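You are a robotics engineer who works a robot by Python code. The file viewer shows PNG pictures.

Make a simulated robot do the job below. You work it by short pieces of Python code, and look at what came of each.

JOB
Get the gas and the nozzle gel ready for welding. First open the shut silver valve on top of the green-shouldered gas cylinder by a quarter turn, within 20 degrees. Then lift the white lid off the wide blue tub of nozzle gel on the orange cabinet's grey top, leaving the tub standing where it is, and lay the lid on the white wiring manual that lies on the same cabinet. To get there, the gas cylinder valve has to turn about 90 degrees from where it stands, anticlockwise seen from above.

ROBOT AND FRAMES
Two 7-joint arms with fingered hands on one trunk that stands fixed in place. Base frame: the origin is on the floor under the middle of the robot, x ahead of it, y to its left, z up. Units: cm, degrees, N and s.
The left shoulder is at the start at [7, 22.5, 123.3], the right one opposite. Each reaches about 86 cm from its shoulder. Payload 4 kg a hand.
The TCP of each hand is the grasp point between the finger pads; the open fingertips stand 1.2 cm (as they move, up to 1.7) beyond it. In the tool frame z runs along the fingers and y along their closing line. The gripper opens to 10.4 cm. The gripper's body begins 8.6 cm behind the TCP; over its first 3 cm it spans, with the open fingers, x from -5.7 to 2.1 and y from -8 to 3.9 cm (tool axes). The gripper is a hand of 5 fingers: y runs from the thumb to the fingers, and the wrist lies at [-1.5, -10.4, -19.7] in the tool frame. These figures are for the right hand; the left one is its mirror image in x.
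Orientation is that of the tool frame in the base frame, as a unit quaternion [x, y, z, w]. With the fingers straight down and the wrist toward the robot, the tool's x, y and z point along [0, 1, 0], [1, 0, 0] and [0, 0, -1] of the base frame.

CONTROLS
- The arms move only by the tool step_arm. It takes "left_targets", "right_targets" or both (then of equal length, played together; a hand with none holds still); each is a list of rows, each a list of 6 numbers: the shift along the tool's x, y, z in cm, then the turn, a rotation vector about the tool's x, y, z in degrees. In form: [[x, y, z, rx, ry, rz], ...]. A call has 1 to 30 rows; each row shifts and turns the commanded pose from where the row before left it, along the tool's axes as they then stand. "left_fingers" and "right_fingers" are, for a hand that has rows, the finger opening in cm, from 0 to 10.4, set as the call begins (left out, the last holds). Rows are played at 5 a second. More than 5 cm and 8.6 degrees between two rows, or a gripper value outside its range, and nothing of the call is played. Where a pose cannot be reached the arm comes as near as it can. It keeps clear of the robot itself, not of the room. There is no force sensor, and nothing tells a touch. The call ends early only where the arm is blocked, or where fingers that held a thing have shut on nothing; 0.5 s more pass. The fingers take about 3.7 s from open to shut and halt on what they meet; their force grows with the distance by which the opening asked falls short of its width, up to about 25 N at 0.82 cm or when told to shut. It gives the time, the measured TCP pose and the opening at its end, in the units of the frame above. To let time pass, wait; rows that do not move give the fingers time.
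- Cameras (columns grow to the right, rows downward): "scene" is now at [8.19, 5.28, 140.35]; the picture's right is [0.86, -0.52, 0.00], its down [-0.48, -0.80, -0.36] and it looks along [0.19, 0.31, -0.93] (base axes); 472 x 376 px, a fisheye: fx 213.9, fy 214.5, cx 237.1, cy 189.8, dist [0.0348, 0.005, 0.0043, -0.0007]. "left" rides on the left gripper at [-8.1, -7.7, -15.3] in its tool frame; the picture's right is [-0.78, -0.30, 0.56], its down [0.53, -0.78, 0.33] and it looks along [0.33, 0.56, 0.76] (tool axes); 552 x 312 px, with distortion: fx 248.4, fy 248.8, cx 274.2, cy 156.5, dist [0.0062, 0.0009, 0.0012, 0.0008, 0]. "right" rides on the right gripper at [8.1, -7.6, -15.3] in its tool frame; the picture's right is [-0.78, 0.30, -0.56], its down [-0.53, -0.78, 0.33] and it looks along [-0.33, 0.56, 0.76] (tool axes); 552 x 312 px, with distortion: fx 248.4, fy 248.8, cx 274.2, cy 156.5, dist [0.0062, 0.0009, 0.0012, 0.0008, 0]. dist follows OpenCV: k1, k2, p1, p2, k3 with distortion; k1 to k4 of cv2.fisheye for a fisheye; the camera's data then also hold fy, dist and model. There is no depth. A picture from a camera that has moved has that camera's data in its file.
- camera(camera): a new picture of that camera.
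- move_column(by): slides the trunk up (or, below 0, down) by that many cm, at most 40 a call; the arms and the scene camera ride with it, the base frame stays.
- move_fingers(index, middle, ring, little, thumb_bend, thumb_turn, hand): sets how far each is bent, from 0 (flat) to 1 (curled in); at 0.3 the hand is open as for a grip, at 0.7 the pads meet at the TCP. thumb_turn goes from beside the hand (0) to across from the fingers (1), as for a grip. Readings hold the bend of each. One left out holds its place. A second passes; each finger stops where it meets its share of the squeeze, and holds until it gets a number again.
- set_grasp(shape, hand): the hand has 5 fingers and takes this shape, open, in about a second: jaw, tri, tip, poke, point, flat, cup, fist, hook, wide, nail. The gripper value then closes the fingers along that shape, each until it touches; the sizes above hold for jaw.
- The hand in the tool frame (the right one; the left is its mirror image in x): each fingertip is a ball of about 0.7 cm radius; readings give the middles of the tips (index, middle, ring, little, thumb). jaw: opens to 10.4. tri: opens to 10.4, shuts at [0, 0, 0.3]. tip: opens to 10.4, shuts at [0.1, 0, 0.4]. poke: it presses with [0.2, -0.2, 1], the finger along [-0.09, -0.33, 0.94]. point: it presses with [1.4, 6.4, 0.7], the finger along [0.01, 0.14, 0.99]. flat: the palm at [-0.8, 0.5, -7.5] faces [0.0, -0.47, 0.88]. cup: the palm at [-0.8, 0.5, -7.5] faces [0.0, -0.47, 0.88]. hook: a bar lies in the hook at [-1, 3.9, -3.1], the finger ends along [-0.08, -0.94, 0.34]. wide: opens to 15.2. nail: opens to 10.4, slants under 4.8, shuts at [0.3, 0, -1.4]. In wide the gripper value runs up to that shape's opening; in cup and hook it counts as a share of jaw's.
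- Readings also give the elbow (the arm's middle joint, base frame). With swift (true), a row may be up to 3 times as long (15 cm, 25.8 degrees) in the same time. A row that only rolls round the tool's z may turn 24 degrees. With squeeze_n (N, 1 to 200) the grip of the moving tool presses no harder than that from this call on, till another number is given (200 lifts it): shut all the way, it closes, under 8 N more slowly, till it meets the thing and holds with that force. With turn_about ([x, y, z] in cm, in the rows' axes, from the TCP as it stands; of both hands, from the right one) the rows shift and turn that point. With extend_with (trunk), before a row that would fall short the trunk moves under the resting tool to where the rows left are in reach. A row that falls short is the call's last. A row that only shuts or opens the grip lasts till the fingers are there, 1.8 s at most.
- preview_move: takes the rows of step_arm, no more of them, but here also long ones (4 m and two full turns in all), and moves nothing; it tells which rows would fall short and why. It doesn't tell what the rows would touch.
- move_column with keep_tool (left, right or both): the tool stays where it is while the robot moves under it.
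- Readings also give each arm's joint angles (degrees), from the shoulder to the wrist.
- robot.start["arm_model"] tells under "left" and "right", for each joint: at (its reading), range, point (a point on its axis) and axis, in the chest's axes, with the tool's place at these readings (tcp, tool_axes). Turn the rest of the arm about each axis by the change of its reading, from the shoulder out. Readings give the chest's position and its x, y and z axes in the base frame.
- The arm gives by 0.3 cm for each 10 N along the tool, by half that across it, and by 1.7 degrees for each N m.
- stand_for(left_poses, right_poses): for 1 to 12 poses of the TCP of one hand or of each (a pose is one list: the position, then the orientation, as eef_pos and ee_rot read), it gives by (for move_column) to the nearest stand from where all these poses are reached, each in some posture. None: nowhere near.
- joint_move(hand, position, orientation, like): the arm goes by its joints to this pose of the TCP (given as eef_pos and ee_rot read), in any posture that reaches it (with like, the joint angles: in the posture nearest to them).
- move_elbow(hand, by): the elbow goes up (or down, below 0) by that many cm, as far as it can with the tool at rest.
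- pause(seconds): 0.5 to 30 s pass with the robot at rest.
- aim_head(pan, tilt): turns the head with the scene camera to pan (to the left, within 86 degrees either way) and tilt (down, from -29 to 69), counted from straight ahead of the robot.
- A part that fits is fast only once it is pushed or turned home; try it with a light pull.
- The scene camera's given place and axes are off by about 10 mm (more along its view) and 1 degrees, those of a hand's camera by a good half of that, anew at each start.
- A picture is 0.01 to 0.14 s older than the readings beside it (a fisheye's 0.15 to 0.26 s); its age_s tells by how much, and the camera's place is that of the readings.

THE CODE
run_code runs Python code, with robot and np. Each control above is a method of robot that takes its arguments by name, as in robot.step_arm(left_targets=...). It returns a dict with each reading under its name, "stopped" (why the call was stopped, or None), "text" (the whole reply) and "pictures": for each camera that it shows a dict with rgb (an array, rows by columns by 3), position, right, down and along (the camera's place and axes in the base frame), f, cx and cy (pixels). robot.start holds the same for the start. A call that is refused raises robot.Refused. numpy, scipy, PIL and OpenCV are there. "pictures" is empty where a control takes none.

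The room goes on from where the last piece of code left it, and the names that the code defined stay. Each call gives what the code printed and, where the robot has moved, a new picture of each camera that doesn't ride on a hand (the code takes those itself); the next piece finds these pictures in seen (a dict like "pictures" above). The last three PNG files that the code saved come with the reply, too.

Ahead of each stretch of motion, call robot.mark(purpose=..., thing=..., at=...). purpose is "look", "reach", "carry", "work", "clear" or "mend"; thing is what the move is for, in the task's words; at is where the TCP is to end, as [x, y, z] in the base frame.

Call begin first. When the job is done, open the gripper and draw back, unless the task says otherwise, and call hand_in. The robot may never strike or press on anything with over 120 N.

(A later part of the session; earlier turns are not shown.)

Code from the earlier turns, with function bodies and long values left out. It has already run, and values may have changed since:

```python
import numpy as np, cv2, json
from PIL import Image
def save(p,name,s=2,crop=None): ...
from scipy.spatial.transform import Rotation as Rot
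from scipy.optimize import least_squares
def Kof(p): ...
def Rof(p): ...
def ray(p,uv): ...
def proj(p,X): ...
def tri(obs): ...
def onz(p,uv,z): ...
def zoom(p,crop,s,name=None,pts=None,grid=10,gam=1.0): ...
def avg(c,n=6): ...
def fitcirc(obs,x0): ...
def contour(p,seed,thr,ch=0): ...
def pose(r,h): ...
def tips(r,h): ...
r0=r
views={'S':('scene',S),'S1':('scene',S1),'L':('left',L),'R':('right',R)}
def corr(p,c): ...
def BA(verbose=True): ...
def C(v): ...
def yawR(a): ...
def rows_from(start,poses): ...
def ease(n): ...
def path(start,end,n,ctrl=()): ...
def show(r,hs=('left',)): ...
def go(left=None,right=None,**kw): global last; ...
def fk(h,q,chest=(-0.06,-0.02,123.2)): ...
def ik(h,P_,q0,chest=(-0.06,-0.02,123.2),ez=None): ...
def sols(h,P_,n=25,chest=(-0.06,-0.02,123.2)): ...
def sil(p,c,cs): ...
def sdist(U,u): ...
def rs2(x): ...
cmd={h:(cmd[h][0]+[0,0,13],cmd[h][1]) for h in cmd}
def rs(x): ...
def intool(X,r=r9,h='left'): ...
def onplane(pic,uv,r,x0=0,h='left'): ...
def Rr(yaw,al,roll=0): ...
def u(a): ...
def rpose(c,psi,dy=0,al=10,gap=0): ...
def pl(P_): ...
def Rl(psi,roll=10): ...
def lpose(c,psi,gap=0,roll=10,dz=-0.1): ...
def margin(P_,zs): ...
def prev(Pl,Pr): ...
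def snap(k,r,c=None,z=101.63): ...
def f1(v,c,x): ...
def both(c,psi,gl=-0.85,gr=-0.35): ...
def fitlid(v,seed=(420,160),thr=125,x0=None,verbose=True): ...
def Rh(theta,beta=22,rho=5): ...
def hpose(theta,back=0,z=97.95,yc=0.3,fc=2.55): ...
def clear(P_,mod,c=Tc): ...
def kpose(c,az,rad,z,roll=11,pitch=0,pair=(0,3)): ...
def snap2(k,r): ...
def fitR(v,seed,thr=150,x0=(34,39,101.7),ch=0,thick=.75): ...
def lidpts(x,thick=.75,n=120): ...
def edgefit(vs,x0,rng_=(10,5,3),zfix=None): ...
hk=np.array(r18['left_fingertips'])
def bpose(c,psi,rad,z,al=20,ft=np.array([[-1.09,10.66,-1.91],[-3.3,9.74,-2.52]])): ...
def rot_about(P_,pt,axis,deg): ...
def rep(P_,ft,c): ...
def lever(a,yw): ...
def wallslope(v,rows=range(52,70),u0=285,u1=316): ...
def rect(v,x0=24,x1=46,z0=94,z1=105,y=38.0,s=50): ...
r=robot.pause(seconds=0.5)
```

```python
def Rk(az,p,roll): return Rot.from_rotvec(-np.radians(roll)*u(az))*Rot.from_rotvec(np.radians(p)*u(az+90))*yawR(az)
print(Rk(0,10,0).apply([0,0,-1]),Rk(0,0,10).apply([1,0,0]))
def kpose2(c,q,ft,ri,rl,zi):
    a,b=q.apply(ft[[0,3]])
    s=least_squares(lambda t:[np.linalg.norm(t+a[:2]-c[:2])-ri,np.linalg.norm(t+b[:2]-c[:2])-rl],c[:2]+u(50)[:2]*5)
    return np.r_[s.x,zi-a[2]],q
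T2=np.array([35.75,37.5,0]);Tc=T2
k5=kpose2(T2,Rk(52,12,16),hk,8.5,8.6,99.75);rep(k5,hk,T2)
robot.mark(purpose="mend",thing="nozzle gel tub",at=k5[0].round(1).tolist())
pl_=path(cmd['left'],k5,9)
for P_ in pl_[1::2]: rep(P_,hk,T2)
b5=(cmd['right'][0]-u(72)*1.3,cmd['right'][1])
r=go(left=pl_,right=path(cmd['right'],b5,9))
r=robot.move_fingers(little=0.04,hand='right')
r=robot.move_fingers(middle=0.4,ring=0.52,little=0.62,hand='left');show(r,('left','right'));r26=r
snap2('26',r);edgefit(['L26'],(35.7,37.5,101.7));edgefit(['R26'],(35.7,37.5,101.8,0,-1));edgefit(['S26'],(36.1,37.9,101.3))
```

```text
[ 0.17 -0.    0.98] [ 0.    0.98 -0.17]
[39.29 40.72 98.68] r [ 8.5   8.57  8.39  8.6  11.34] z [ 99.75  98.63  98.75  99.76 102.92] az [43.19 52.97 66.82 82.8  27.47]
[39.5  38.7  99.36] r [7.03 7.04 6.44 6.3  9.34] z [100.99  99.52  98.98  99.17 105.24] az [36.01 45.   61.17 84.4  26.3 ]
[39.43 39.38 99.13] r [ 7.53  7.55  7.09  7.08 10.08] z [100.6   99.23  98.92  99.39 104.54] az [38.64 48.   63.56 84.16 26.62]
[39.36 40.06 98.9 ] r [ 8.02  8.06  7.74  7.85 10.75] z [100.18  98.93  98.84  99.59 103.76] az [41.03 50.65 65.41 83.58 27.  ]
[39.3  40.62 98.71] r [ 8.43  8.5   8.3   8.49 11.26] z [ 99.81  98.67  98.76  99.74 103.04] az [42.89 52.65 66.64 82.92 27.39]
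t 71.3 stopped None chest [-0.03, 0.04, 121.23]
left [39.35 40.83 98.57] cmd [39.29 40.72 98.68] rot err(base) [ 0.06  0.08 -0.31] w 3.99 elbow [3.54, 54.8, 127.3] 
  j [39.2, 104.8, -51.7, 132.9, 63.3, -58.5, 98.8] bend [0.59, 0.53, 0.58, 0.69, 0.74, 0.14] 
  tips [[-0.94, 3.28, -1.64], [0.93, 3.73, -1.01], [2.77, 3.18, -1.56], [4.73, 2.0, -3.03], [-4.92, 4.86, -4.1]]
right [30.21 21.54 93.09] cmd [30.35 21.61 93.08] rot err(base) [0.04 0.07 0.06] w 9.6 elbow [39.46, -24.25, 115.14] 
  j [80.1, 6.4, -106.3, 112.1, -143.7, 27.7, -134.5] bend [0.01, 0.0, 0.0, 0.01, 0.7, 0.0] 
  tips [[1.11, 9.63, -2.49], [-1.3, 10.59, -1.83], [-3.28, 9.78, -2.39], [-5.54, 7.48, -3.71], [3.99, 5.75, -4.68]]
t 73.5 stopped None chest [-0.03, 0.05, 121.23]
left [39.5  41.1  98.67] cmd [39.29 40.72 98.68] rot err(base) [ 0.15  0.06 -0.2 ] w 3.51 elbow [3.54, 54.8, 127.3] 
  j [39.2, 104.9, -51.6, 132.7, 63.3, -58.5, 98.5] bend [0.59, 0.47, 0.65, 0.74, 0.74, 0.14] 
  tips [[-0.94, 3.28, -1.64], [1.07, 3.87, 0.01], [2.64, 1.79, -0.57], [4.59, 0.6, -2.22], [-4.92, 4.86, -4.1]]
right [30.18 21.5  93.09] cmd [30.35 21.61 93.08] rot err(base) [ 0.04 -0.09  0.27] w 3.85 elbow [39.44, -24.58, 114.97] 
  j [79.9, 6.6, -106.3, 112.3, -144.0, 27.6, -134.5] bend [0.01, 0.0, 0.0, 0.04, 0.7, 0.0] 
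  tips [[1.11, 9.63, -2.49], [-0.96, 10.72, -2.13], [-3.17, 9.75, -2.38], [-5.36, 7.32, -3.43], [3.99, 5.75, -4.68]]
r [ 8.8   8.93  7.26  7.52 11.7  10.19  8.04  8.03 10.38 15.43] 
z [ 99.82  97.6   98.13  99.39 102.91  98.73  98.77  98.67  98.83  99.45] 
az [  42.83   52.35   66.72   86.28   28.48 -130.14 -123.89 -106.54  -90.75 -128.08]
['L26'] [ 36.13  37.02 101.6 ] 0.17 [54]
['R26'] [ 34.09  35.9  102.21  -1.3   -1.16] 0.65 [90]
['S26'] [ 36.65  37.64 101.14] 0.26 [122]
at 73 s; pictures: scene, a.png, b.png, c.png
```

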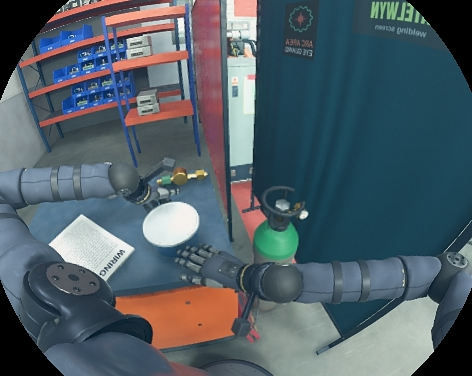

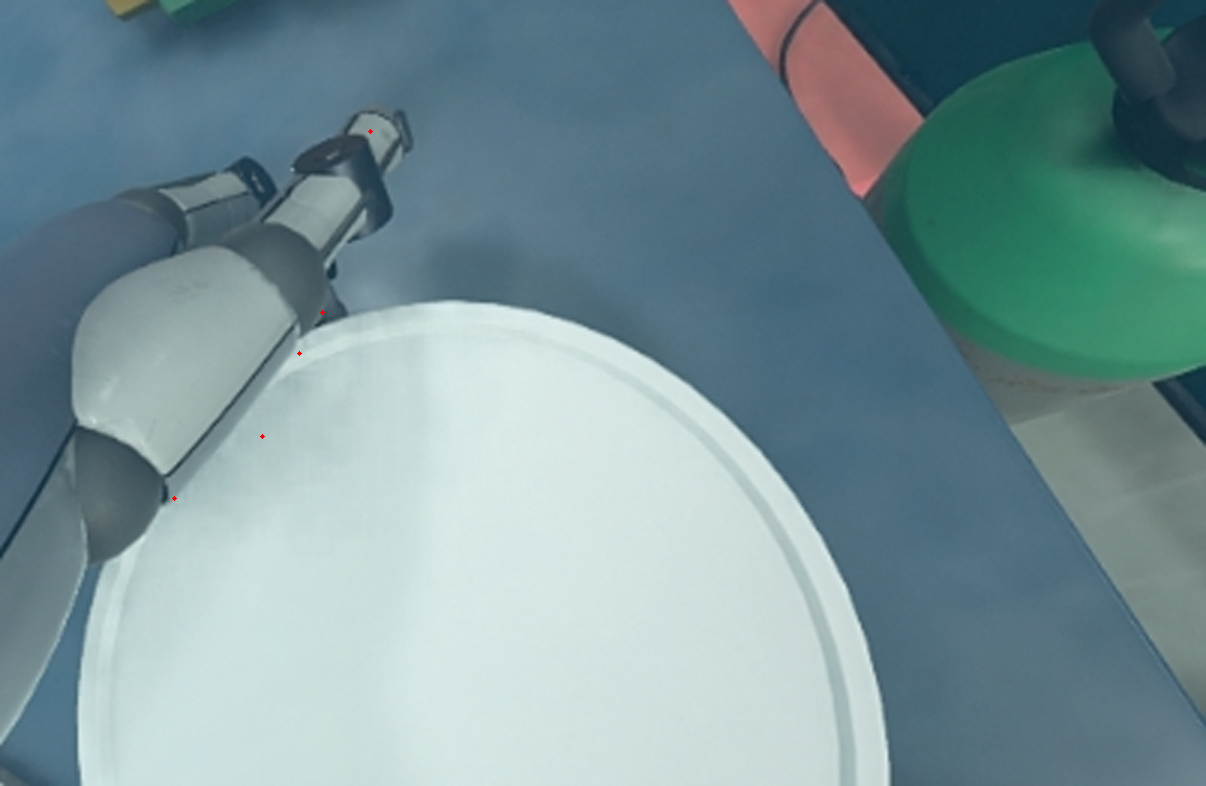

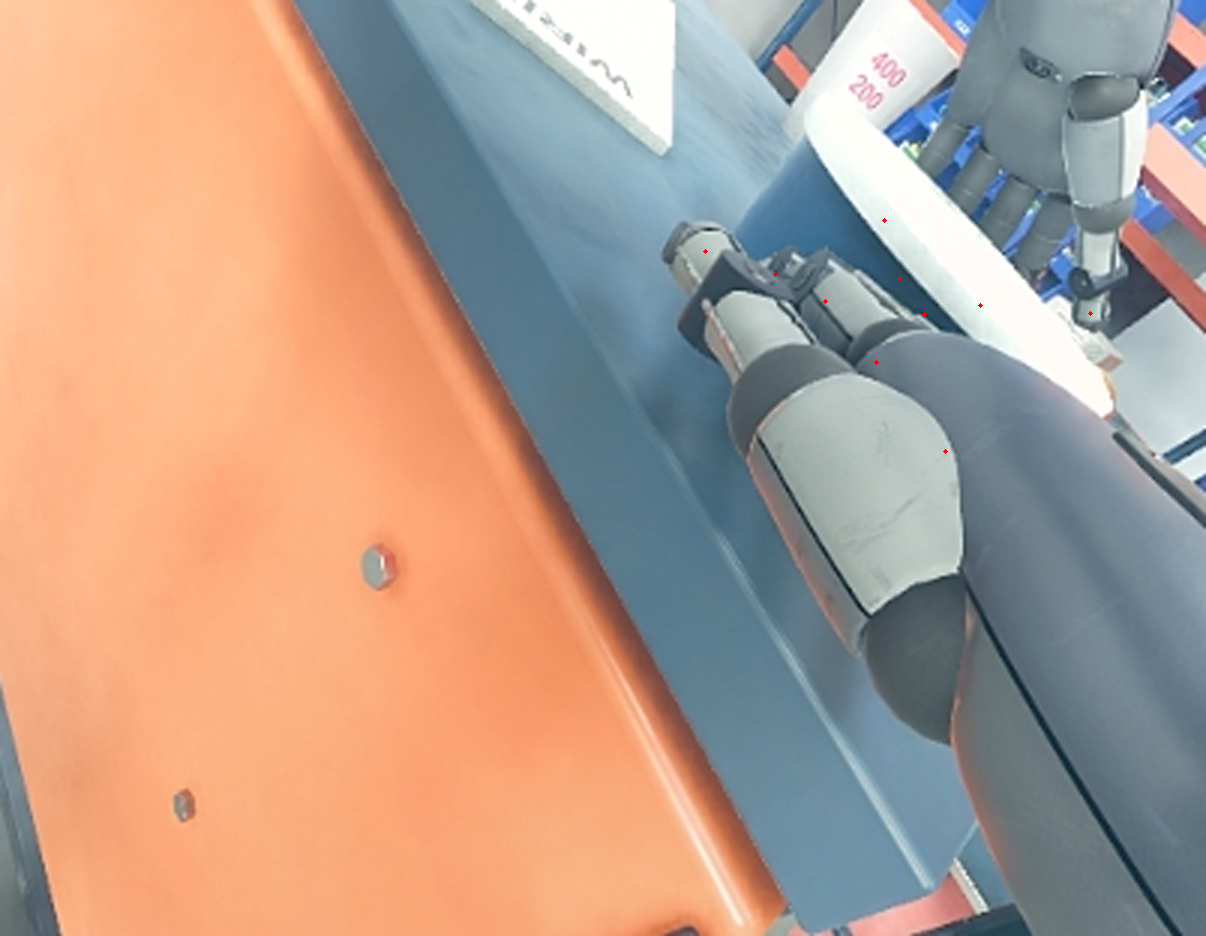

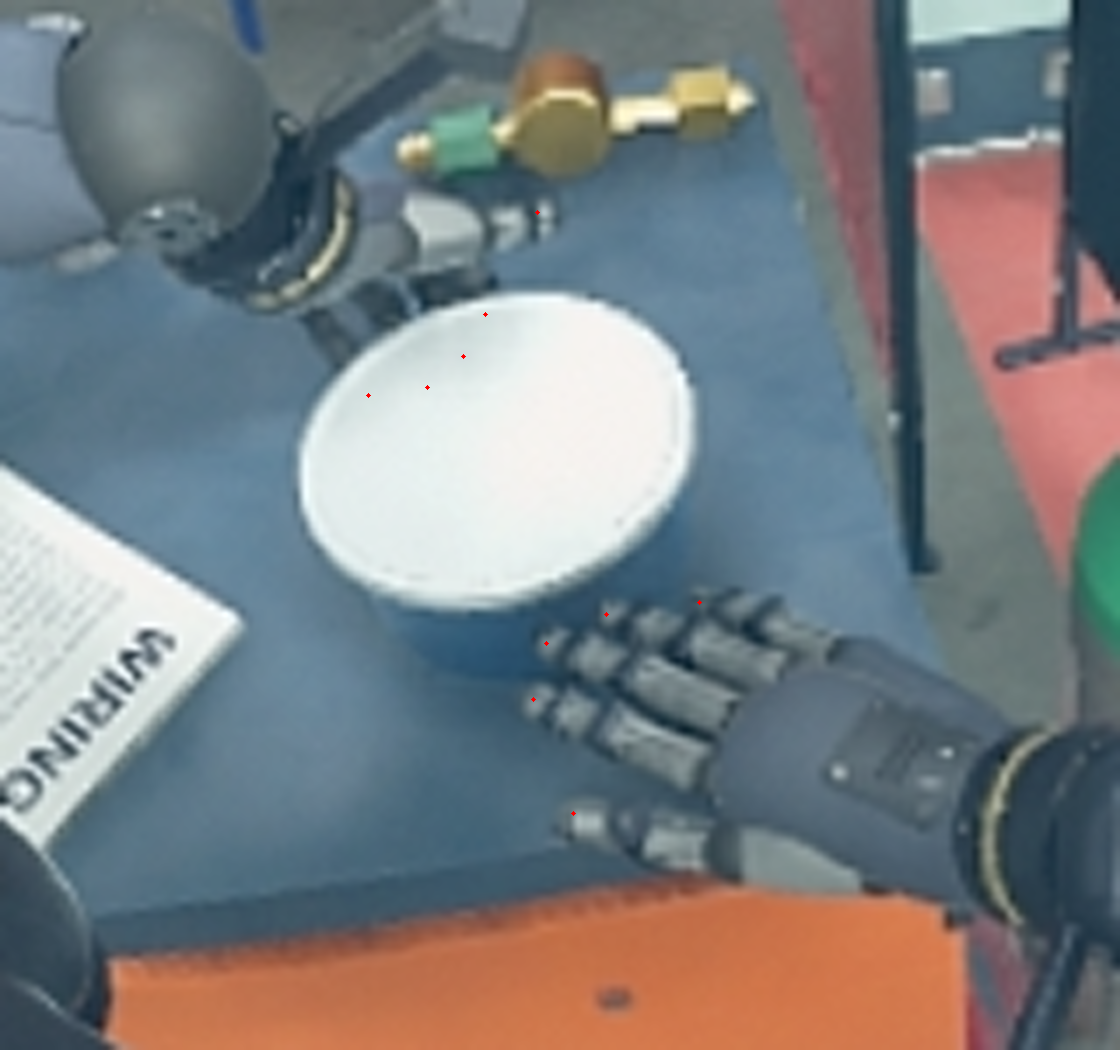

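```python
T2=np.array([36.2,37.1,0]);Tc=T2
hk3=np.array(r26['left_fingertips'])
def Rk3(rho,p=7,az=62,yw=35): return Rot.from_rotvec(-np.radians(rho)*u(az))*Rot.from_rotvec(np.radians(p)*u(az+90))*yawR(yw)
lpalm=np.array([(4.5,1.5,-7.2,1.1),(4.7,2.4,-8,1.1),(4.4,-1,-9.6,1.3),(4,-3.8,-11,1.3),(-4,1,-6,1.3),(-2.5,-2,-8.5,1.7),(1.5,-5.5,-13,3.7),(4.7,3.6,-4.6,.8)])
q_=np.array(r26['left_joint angles'])
for rho,zi in((8,100.15),(24,100.9),(40,101.55),(48,101.9)):
    P_=kpose2(T2,Rk3(rho),hk3,7.4,7.3,zi);rep(P_,hk3,T2);q_,e,J=ik('left',kpose2(T2,Rk3(rho),hk3,6.5,6.4,zi),q_,np.array(r26['chest position']));print('  ',q_,round(e,2),clear(P_,lpalm,T2)[:,2])
```

```text
[39.16 39.93 98.52] r [7.4  8.09 6.74 7.3  9.74] z [100.15  98.14  98.52  99.85 103.21] az [34.57 46.56 64.27 84.16 13.62]
   [ 37.86 104.82 -52.03 139.21  51.55 -58.05  92.59] 0.0 [1.86 2.85 4.01 5.58 1.88 3.81 5.67 1.36]
[39.54 39.81 98.74] r [7.4  8.29 6.81 7.3  8.98] z [100.9   98.62  98.32  98.91 104.91] az [35.79 43.62 60.46 82.64 18.77]
   [ 47.12 111.94 -72.24 141.23  28.   -37.86 111.64] 0.0 [1.06 2.21 2.48 3.6  2.72 3.71 3.84 1.52]
[39.9  39.79 99.04] r [7.4  8.54 6.99 7.3  8.13] z [101.55  99.18  98.22  98.03 106.2 ] az [38.59 41.87 56.38 78.94 27.47]
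   [  71.69  115.08 -103.36  139.64   -3.94  -26.59  133.38] 0.01 [0.81 1.91 1.21 1.86 3.07 3.02 1.61 1.8 ]
[40.07 39.8  99.29] r [7.4  8.66 7.11 7.3  7.74] z [101.9   99.56  98.29  97.71 106.73] az [40.41 41.38 54.31 76.32 33.23]
   [  88.84  118.85 -120.6   137.68  -18.03  -21.54  141.36] 0.0 [0.99 2.02 1.08 1.52 3.13 2.55 0.76 2.01]
at 73 s; pictures: none, as the robot has not moved
```

```python
def LP(rho,zi,ri=6.55,rl=6.5): return kpose2(T2,Rk3(rho,p=10,az=56,yw=30),hk3,ri,rl,zi)
q_=np.array(r26['left_joint angles'])
for rho,zi in((9,100.1),(24,100.8),(42,101.5)):
    P_=LP(rho,zi);rep(P_,hk3,T2);q_,e,J=ik('left',P_,q_,np.array(r26['chest position']));print('  ',q_,round(e,2))
k6=LP(9,100.0)
robot.mark(purpose="work",thing="white lid of the nozzle gel tub",at=LP(42,101.5)[0].round(1).tolist())
b6=(cmd['right'][0]+u(68)*1.05+[0,0,-.4],cmd['right'][1])
r=go(left=path(cmd['left'],k6,8),right=path(cmd['right'],b6,8));r27=r
snap2('27',r);edgefit(['L27'],(36.1,37.1,101.7));edgefit(['L27','R27'],(36.1,37.1,101.8,0,-1),rng_=(5,3));edgefit(['S27'],(36.5,37.6,101.3))
```

```text
[38.8  38.86 98.58] r [6.55 7.09 5.75 6.5  9.14] z [100.1   98.01  98.41  99.7  103.22] az [26.35 39.57 60.11 82.67  5.36]
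   [ 37.89 106.84 -52.57 136.38  58.54 -50.11  83.47] 0.0
[39.1  38.75 98.8 ] r [6.55 7.3  5.81 6.5  8.39] z [100.8   98.46  98.23  98.82 104.8 ] az [27.81 36.46 55.97 81.04 10.49]
   [ 47.62 112.87 -71.65 137.26  41.3  -28.93  96.93] 0.0
[39.45 38.76 99.1 ] r [6.55 7.61 6.04 6.5  7.39] z [101.5   99.07  98.1   97.81 106.2 ] az [31.84 34.55 50.91 76.41 21.41]
   [  82.8   117.19 -109.83  134.55   20.18  -13.75  106.88] 0.01
t 75.6 stopped None chest [0.01, 0.04, 121.23]
left [39.07 39.58 98.55] cmd [38.8  38.86 98.48] rot err(base) [ 0.2  -0.09  0.34] w 3.43 elbow [3.06, 54.44, 128.59] 
  j [37.7, 107.1, -52.8, 135.2, 58.8, -49.1, 82.6] bend [0.52, 0.4, 0.51, 0.62, 0.74, 0.14] 
  tips [[-0.81, 4.04, -1.59], [1.05, 4.63, 0.39], [2.75, 3.21, 0.13], [4.92, 1.87, -1.25], [-4.92, 4.86, -4.1]]
right [30.42 22.31 92.88] cmd [30.75 22.58 92.68] rot err(base) [ 1.2  -0.58  1.  ] w 3.85 elbow [39.44, -23.74, 114.55] 
  j [79.1, 5.6, -106.4, 110.7, -144.9, 26.2, -135.3] bend [0.01, 0.0, 0.01, 0.04, 0.7, 0.0] 
  tips [[1.11, 9.63, -2.49], [-0.89, 10.56, -1.96], [-2.48, 9.58, -2.11], [-5.36, 7.32, -3.43], [3.99, 5.75, -4.68]]
r [ 7.89  8.45  7.67  8.09  9.51  9.65  7.5   7.42  9.23 14.84] 
z [ 99.94  97.56  97.57  98.56 103.19  98.67  98.54  98.34  98.78  99.28] 
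az [  31.39   40.75   55.64   75.32    9.68 -135.93 -131.07 -116.74  -92.9  -131.48]
['L27'] [ 36.54  37.21 101.66] 0.2 [52]
['L27', 'R27'] [ 36.47  37.24 101.76  -0.56  -0.62] 0.38 [52, 75]
['S27'] [ 36.97  37.69 101.12] 0.25 [118]
at 76 s; pictures: scene, a.png, b.png, c.png
```

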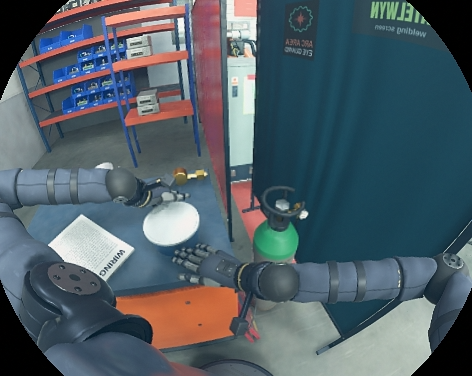

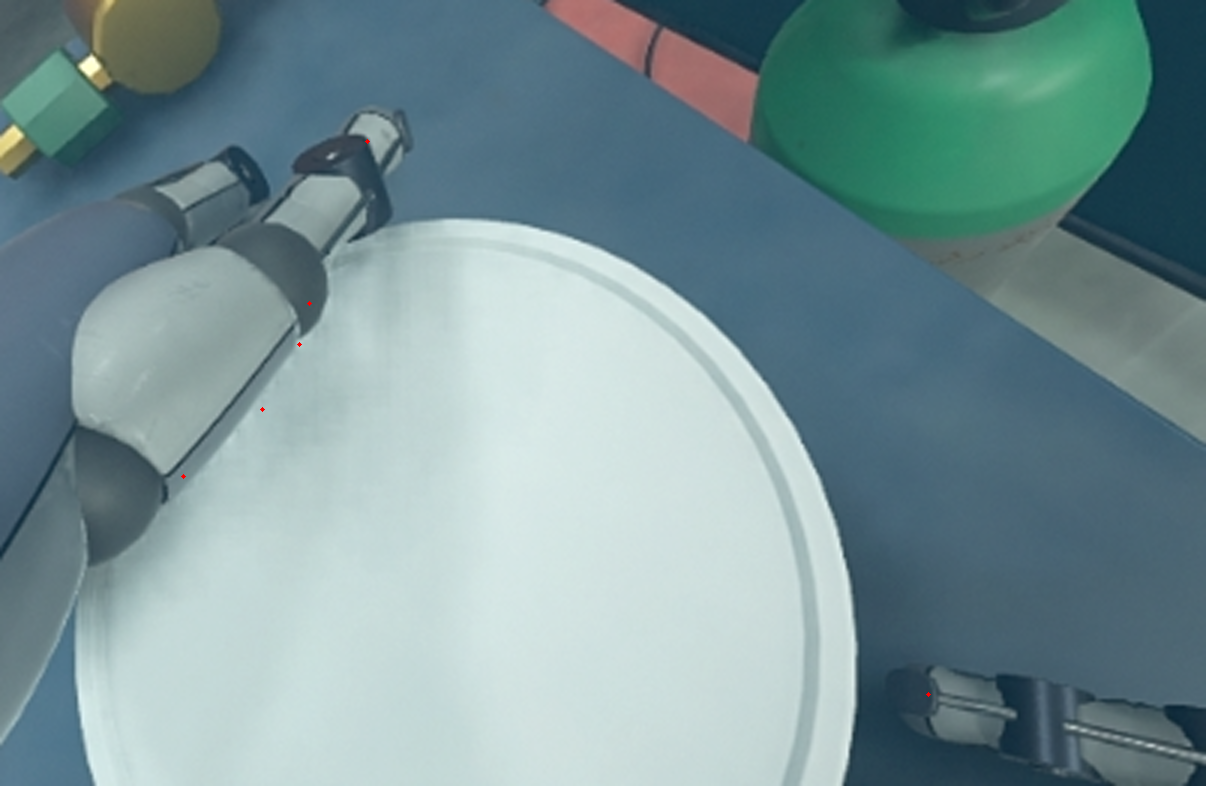

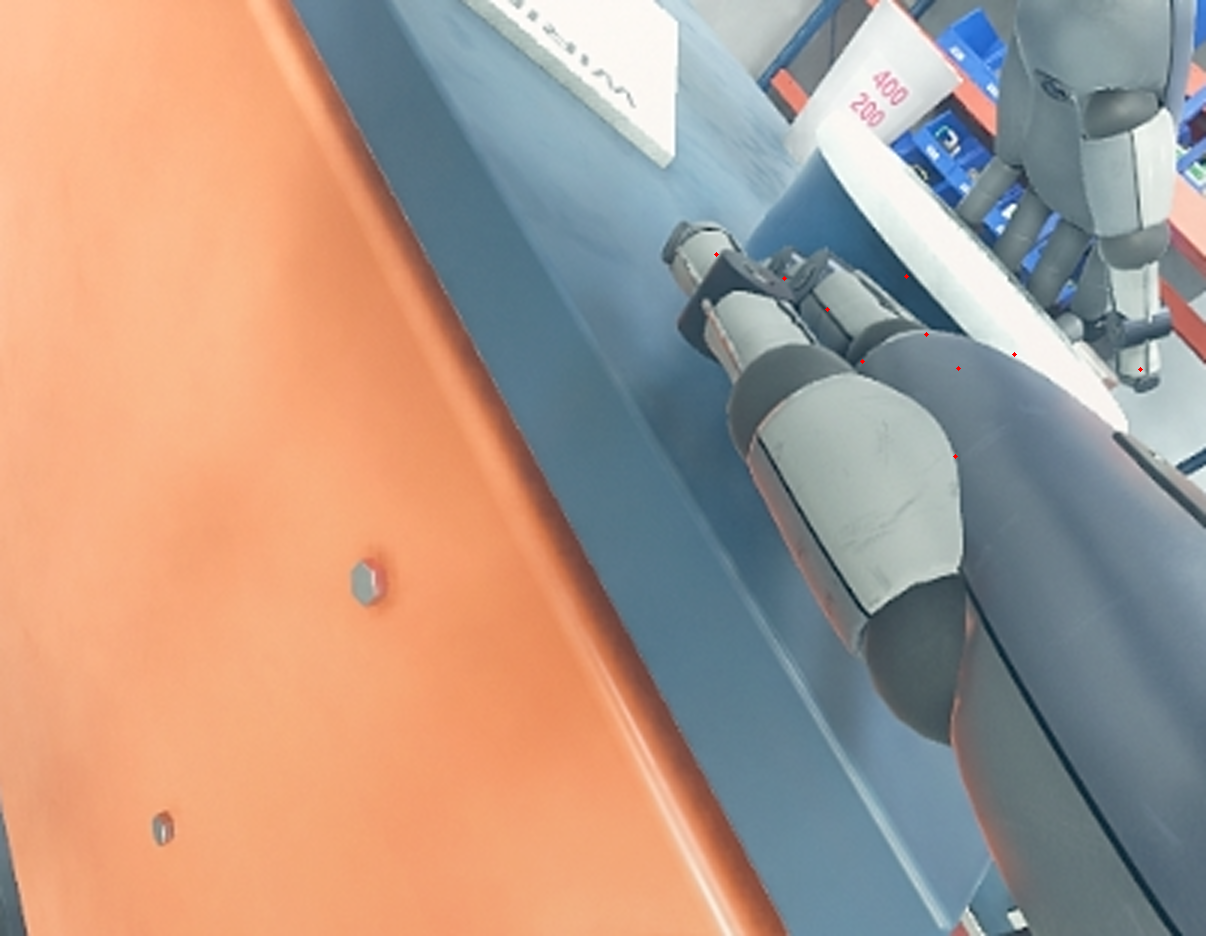

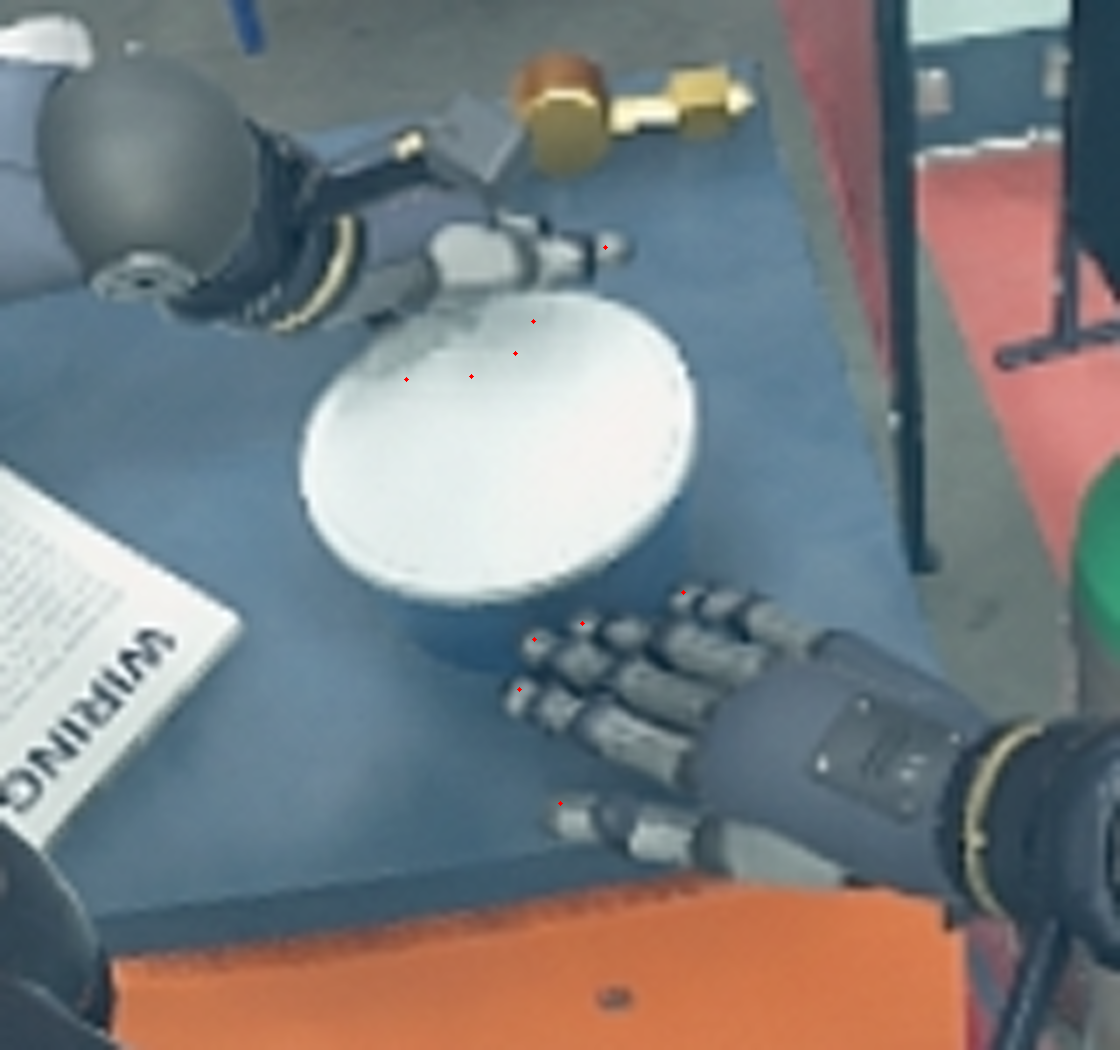

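```python
T2=np.array([36.45,37.2,0]);Tc=T2
hk4=np.array([(-0.9,3.28,-1.64),(1.05,4.63,0.39),(2.75,3.1,0.13),(4.9,1.87,-1.25),(-4.92,4.86,-4.1)])
rep(cmd['left'],hk4,T2)
I=cmd['left'][0]+cmd['left'][1].apply(hk4[0])
ka=rot_about(cmd['left'],I,u(48),11);ka=(ka[0]+[0,0,.15],ka[1]);rep(ka,hk4,T2)
kb=rot_about(ka,I,[0,0,1],17);kb=(kb[0]+u(30)*.05,kb[1]);rep(kb,hk4,T2)
print(clear(kb,lpalm,T2-u(60)*.9)[:,2])
Xb=kb[0]+kb[1].apply(hk4);rb=np.linalg.norm(Xb[:,:2]-T2[:2],axis=1)
def lever2(dl,sink):
    # roll by dl, keeping each pressing finger's radius; ring sinks by 'sink'
    def mk(y):
        P_=rot_about(kb,Xb[2],u(56),-dl);P_=rot_about(P_,Xb[2],[0,0,1],y[0]);P_=rot_about(P_,Xb[2],u(146),y[1]);return P_[0]-[0,0,sink]-u(146)*.3*dl/38,P_[1]
    def res(y):
        P_=mk(y);X=P_[0]+P_[1].apply(hk4);return np.r_[(np.linalg.norm(X[:,:2]-T2[:2],axis=1)-rb)[[0,3]]*[2,1],y[1]*.03]
    return mk(least_squares(res,[0,0]).x)
q_=np.array(r27['left_joint angles'])
for dl in(0,10,20,30,38):
    P_=lever2(dl,.45*min(dl/20,1));rep(P_,hk4,T2);q_,e,J=ik('left',P_,q_,np.array(r26['chest position']));print('  ',q_,round(e,2),clear(P_,lpalm,T2-u(60)*.9)[:,2])
```

```text
[38.8  38.86 98.48] r [6.28 7.52 6.6  7.17 8.89] z [ 99.99  97.48  97.5   98.48 103.12] az [26.9  38.39 55.59 77.36  4.87]
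[38.61 39.03 98.97] r [6.28 7.46 6.66 7.26 9.25] z [100.14  97.87  98.29  99.76 102.48] az [26.9  41.88 59.15 78.61  2.49]
[39.09 38.09 98.97] r [6.33 6.98 5.67 5.75 9.97] z [100.14  97.87  98.29  99.76 102.48] az [26.92 44.56 61.43 85.92  9.23]
[2.71 3.36 5.25 7.06 1.69 4.15 6.98 0.34]
[39.09 38.09 98.97] r [6.33 6.98 5.67 5.75 9.97] z [100.14  97.87  98.29  99.76 102.48] az [26.92 44.56 61.43 85.92  9.23]
   [ 45.24  87.93 -47.49 135.47  58.8  -89.78  94.86] 0.0 [2.71 3.36 5.25 7.06 1.69 4.15 6.98 0.34]
[39.19 38.14 99.16] r [6.33 7.07 5.67 5.74 9.63] z [100.52  97.97  98.07  99.12 103.53] az [29.93 44.06 60.63 87.32 13.98]
   [ 44.94  97.37 -52.16 138.33  57.   -73.38 102.36] 0.0 [2.02 2.69 4.49 6.29 2.48 4.58 6.57 0.11]
[39.21 38.25 99.4 ] r [6.32 7.13 5.66 5.71 9.28] z [100.81  98.04  97.84  98.46 104.36] az [33.82 43.94 59.83 87.99 20.16]
   [ 46.3  105.5  -59.53 139.83  53.01 -56.84 109.63] 0.0 [1.14 1.96 3.49 5.3  3.07 4.8  5.89 0.33]
[39.11 38.44 99.87] r [6.31 7.17 5.66 5.68 8.96] z [101.23  98.3   97.84  98.03 105.19] az [38.41 43.97 59.04 87.93 27.48]
   [ 49.33 111.91 -68.64 139.83  47.72 -40.62 115.82] 0.0 [0.59 1.66 2.59 4.31 3.65 4.98 5.12 0.67]
[ 38.91  38.65 100.21] r [6.3  7.18 5.65 5.67 8.75] z [101.49  98.5   97.84  97.68 105.67] az [42.47 44.01 58.4  87.34 33.96]
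   [ 53.29 115.55 -77.46 138.51  42.49 -27.7  119.9 ] 0.0 [0.6  1.77 2.08 3.65 3.91 4.89 4.33 1.16]
at 76 s; pictures: none, as the robot has not moved
```

```python
pl_=path(cmd['left'],ka,3)+path(ka,kb,6)
b7=(cmd['right'][0]+u(60)*.3,cmd['right'][1])
r=go(left=pl_,right=[cmd['right']]*3+path(cmd['right'],b7,6));r28=r
snap2('28',r);edgefit(['L28'],(36.4,37.1,101.7));edgefit(['L28','R28'],(36.4,37.1,101.8,0,-1),rng_=(5,3));edgefit(['S28'],(36.8,37.6,101.3))
```

```text
t 77.8 stopped None chest [-0.01, 0.05, 121.23]
left [39.6  39.1  99.19] cmd [39.09 38.09 98.97] rot err(base) [ 0.83 -0.36 -0.83] w 3.47 elbow [9.57, 55.66, 120.71] 
  j [37.5, 88.7, -39.6, 134.5, 58.3, -88.8, 92.7] bend [0.58, 0.4, 0.49, 0.58, 0.74, 0.14] 
  tips [[-0.84, 3.5, -1.52], [1.05, 4.63, 0.39], [2.84, 3.5, 0.01], [5.03, 2.39, -1.23], [-4.92, 4.86, -4.1]]
right [30.31 22.43 92.92] cmd [30.9  22.84 92.68] rot err(base) [ 1.89 -0.87  1.3 ] w 3.85 elbow [39.19, -23.94, 114.23] 
  j [78.5, 6.0, -106.2, 110.6, -145.7, 25.6, -135.6] bend [0.01, 0.0, 0.04, 0.04, 0.7, 0.0] 
  tips [[1.11, 9.63, -2.49], [-0.71, 10.43, -1.58], [-2.32, 9.27, -1.85], [-5.36, 7.32, -3.43], [3.99, 5.75, -4.68]]
r [ 7.43  8.09  7.26  7.33 10.62 10.    7.93  7.9   9.28 15.17] 
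z [100.26  98.16  98.63  99.94 102.75  98.8   98.29  98.13  98.91  99.35] 
az [  32.52   46.71   61.17   80.25   13.34 -137.42 -134.28 -119.79  -95.48 -132.45]
['L28'] [ 35.81  36.97 102.22] 0.24 [44]
['L28', 'R28'] [ 35.86  36.98 102.2    1.36  -3.06] 0.27 [35, 70]
['S28'] [ 36.15  36.97 102.11] 0.25 [120]
at 78 s; pictures: scene, a.png, b.png, c.png
```

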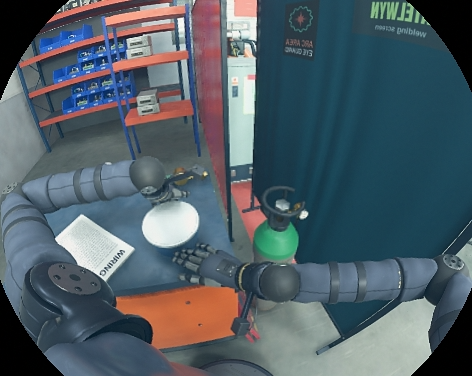

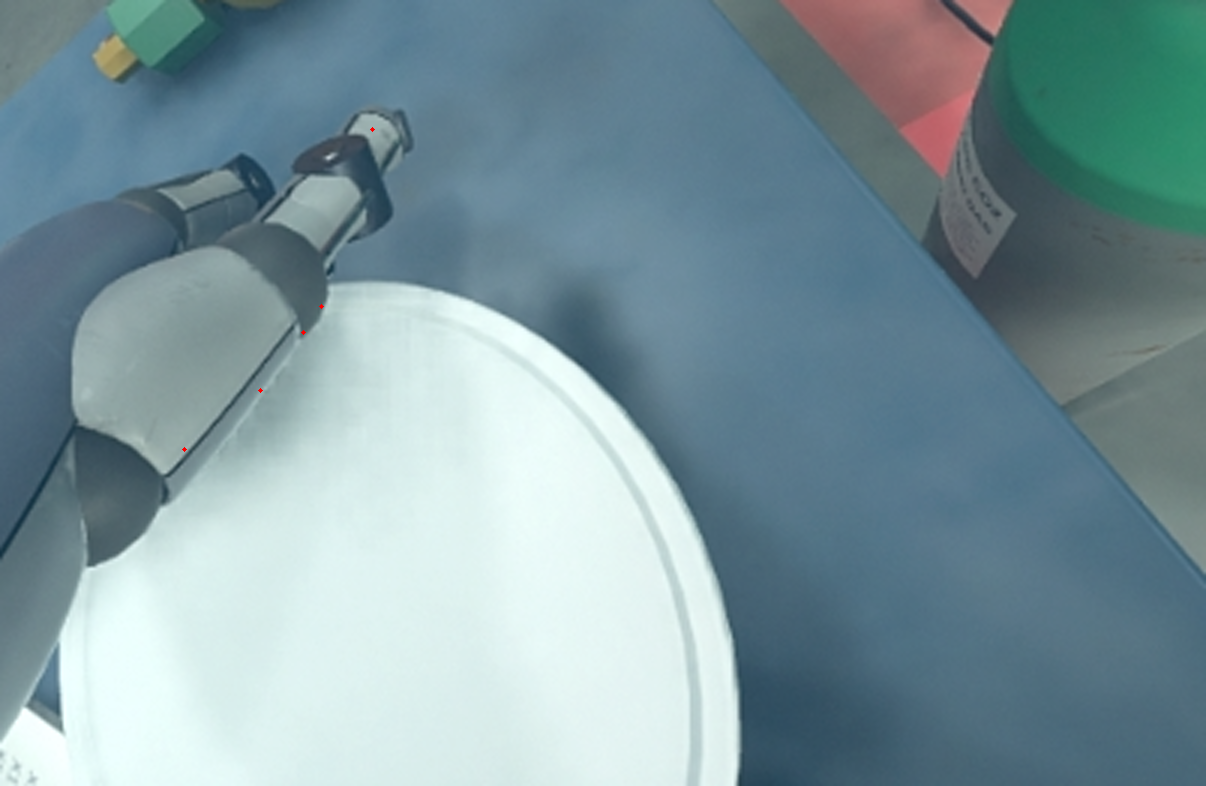

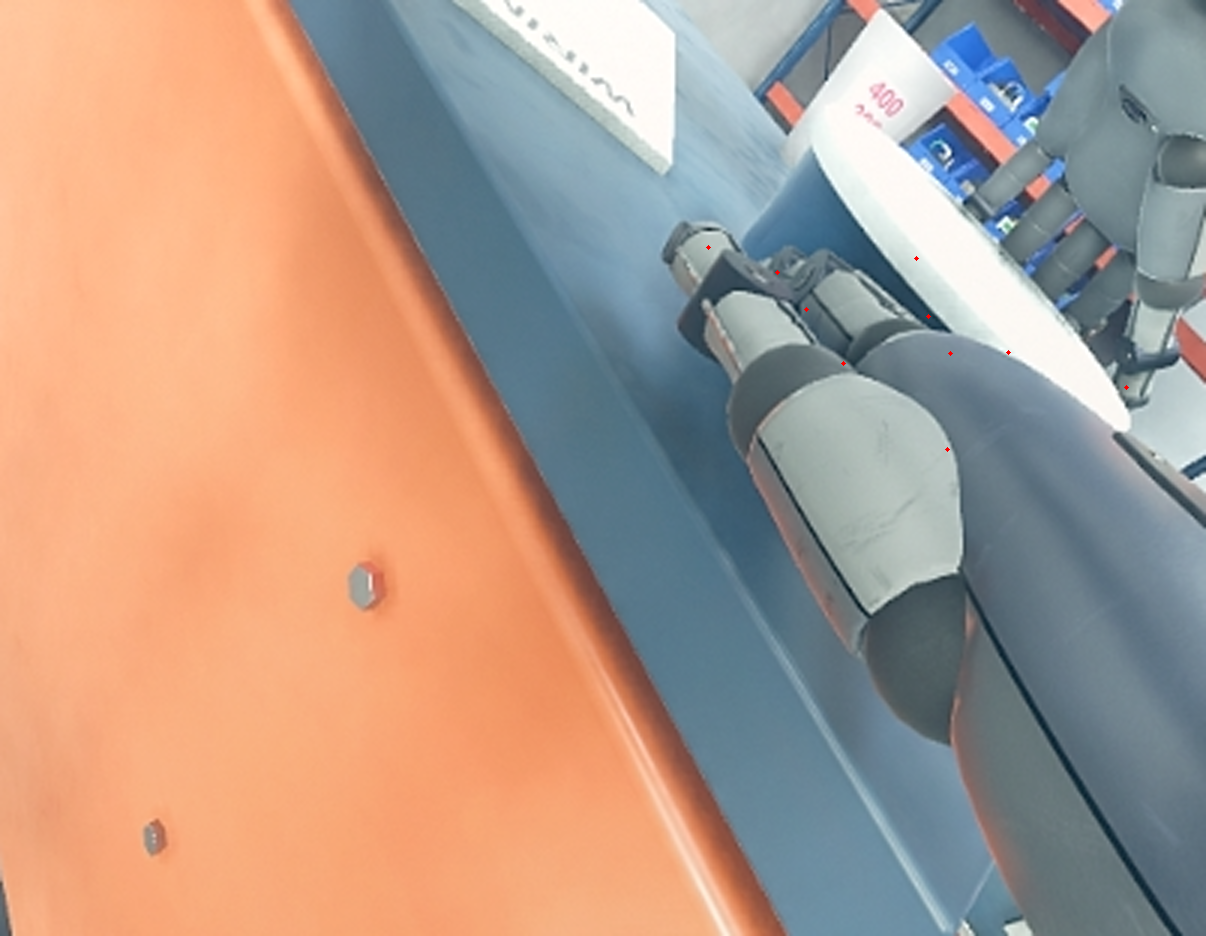

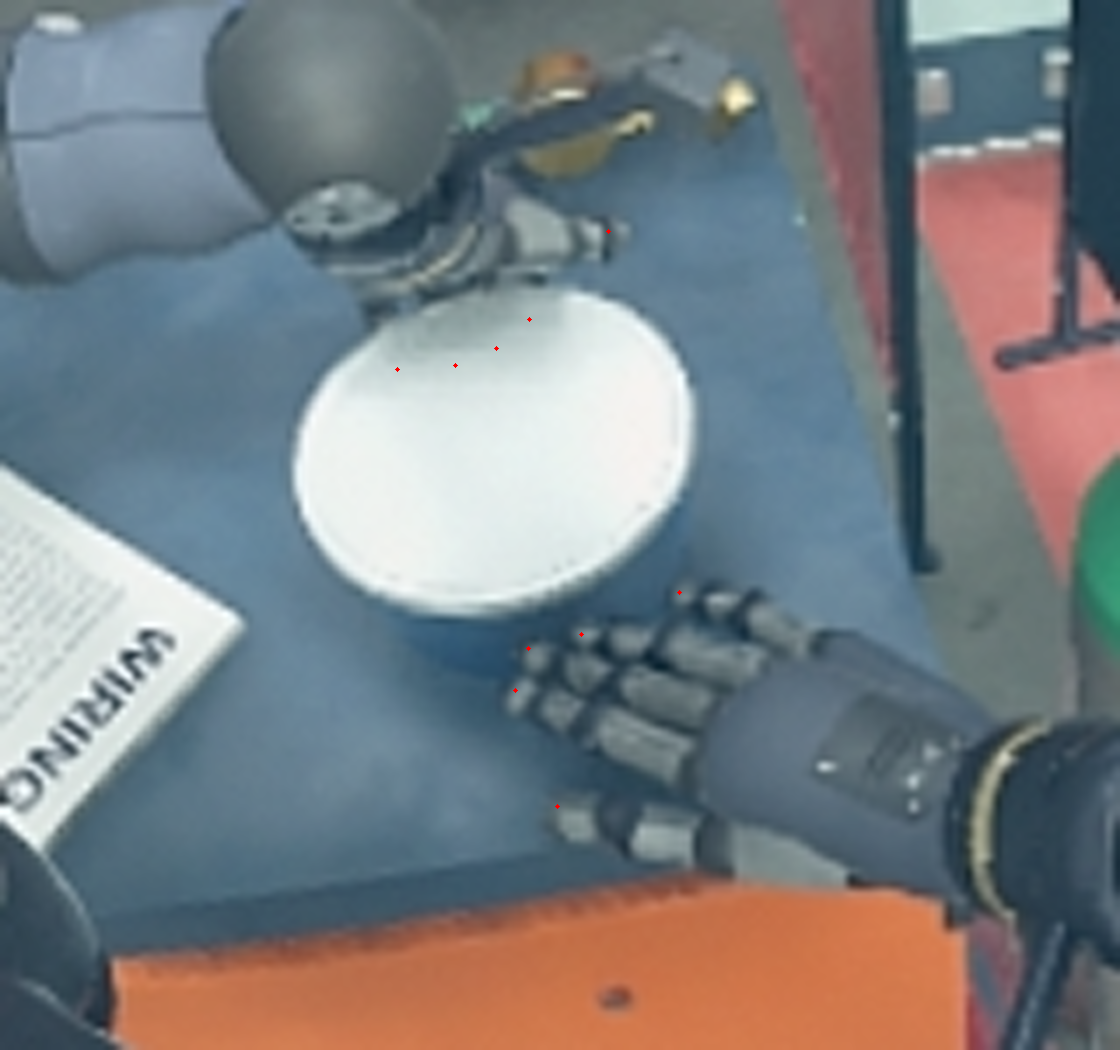

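```python
n=16;ts=ease(n);pl_=[]
for t in ts:
    dl=44*t;P_=lever2(dl,.8*min(dl/14,1));pl_.append((P_[0]-u(62)*.3*min(t*3,1),P_[1]))
Xr=cmd['right'][0]+cmd['right'][1].apply([[-1.09,10.66,-1.91],[-3.3,9.74,-2.52]])
b8=rot_about(cmd['right'],Xr.mean(0),[0,0,1],-12);b8=(b8[0]+u(50)*.35,b8[1])
pr=path(cmd['right'],b8,6)+[b8]*(n-6)
rep(pl_[-1],hk4,T2);t=prev(pl_,pr);print(t)
if 'every row is in reach' in t:
    r=go(left=pl_,right=pr);r29=r
    snap2('29',r);edgefit(['L29'],(36.1,37.1,102.1));edgefit(['L29','R29'],(36.1,37.1,102.1,1,-3));edgefit(['S29'],(36.5,37.3,101.8))
    Image.fromarray(np.vstack([rect('R'+k,z0=96,z1=104) for k in('27','28','29')])).save('b.png')
```

```text
[ 38.56  38.58 100.08] r [6.01 6.88 5.35 5.41 8.36] z [101.29  98.3   97.49  97.05 105.6 ] az [44.91 43.27 57.69 87.86 38.3 ]
every row is in reach
left fingertips at the last pose, as now bent (base frame): [[40.9, 41.8, 101.2], [41.5, 42.1, 98.3], [39.6, 42.3, 97.5], [37.1, 43.2, 96.9], [43.1, 42.6, 105.6]]
right fingertips at the last pose, as now bent (base frame): [[30.1, 31.9, 98.3], [32.1, 32.5, 97.8], [33.4, 31.0, 97.7], [35.9, 28.0, 98.5], [26.3, 28.2, 99.1]]
t 81.4 stopped None chest [-0.05, -0.01, 121.23]
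left [ 38.88  40.05 100.38] cmd [ 38.56  38.58 100.08] rot err(base) [ 2.05 -0.14 -0.44] w 3.44 elbow [-3.37, 52.59, 130.2] 
  j [50.0, 117.9, -80.3, 135.1, 30.1, -15.3, 129.9] bend [0.53, 0.4, 0.48, 0.59, 0.74, 0.14] 
  tips [[-0.79, 3.83, -1.63], [1.05, 4.63, 0.39], [2.83, 3.57, -0.06], [4.77, 2.32, -1.24], [-4.92, 4.86, -4.1]]
right [28.62 23.15 92.81] cmd [29.35 23.79 92.68] rot err(base) [ 2.52 -0.88  1.22] w 3.85 elbow [37.49, -23.24, 108.62] 
  j [67.7, 4.2, -100.8, 116.0, -161.0, 45.4, -124.3] bend [0.01, 0.02, 0.04, 0.04, 0.7, 0.0] 
  tips [[1.11, 9.63, -2.49], [-0.44, 10.21, -1.43], [-2.6, 9.35, -1.92], [-5.36, 7.32, -3.43], [3.99, 5.75, -4.68]]
r [ 7.82  8.21  7.39  7.3   9.42  9.5   7.82  7.79  9.94 14.76] 
z [101.54  98.72  97.91  97.51 106.04  98.81  98.06  98.2   98.82  99.32] 
az [  50.9    49.3    62.39   82.46   42.97 -140.38 -135.76 -118.27  -98.66 -138.45]
['L29'] [ 36.46  37.24 102.26] 0.42 [53]
['L29', 'R29'] [ 35.94  37.21 102.43   1.59  -3.96] 0.19 [44, 109]
['S29'] [ 36.17  37.01 102.42] 0.26 [122]
at 81 s; pictures: scene, a.png, c.png, b.png
```

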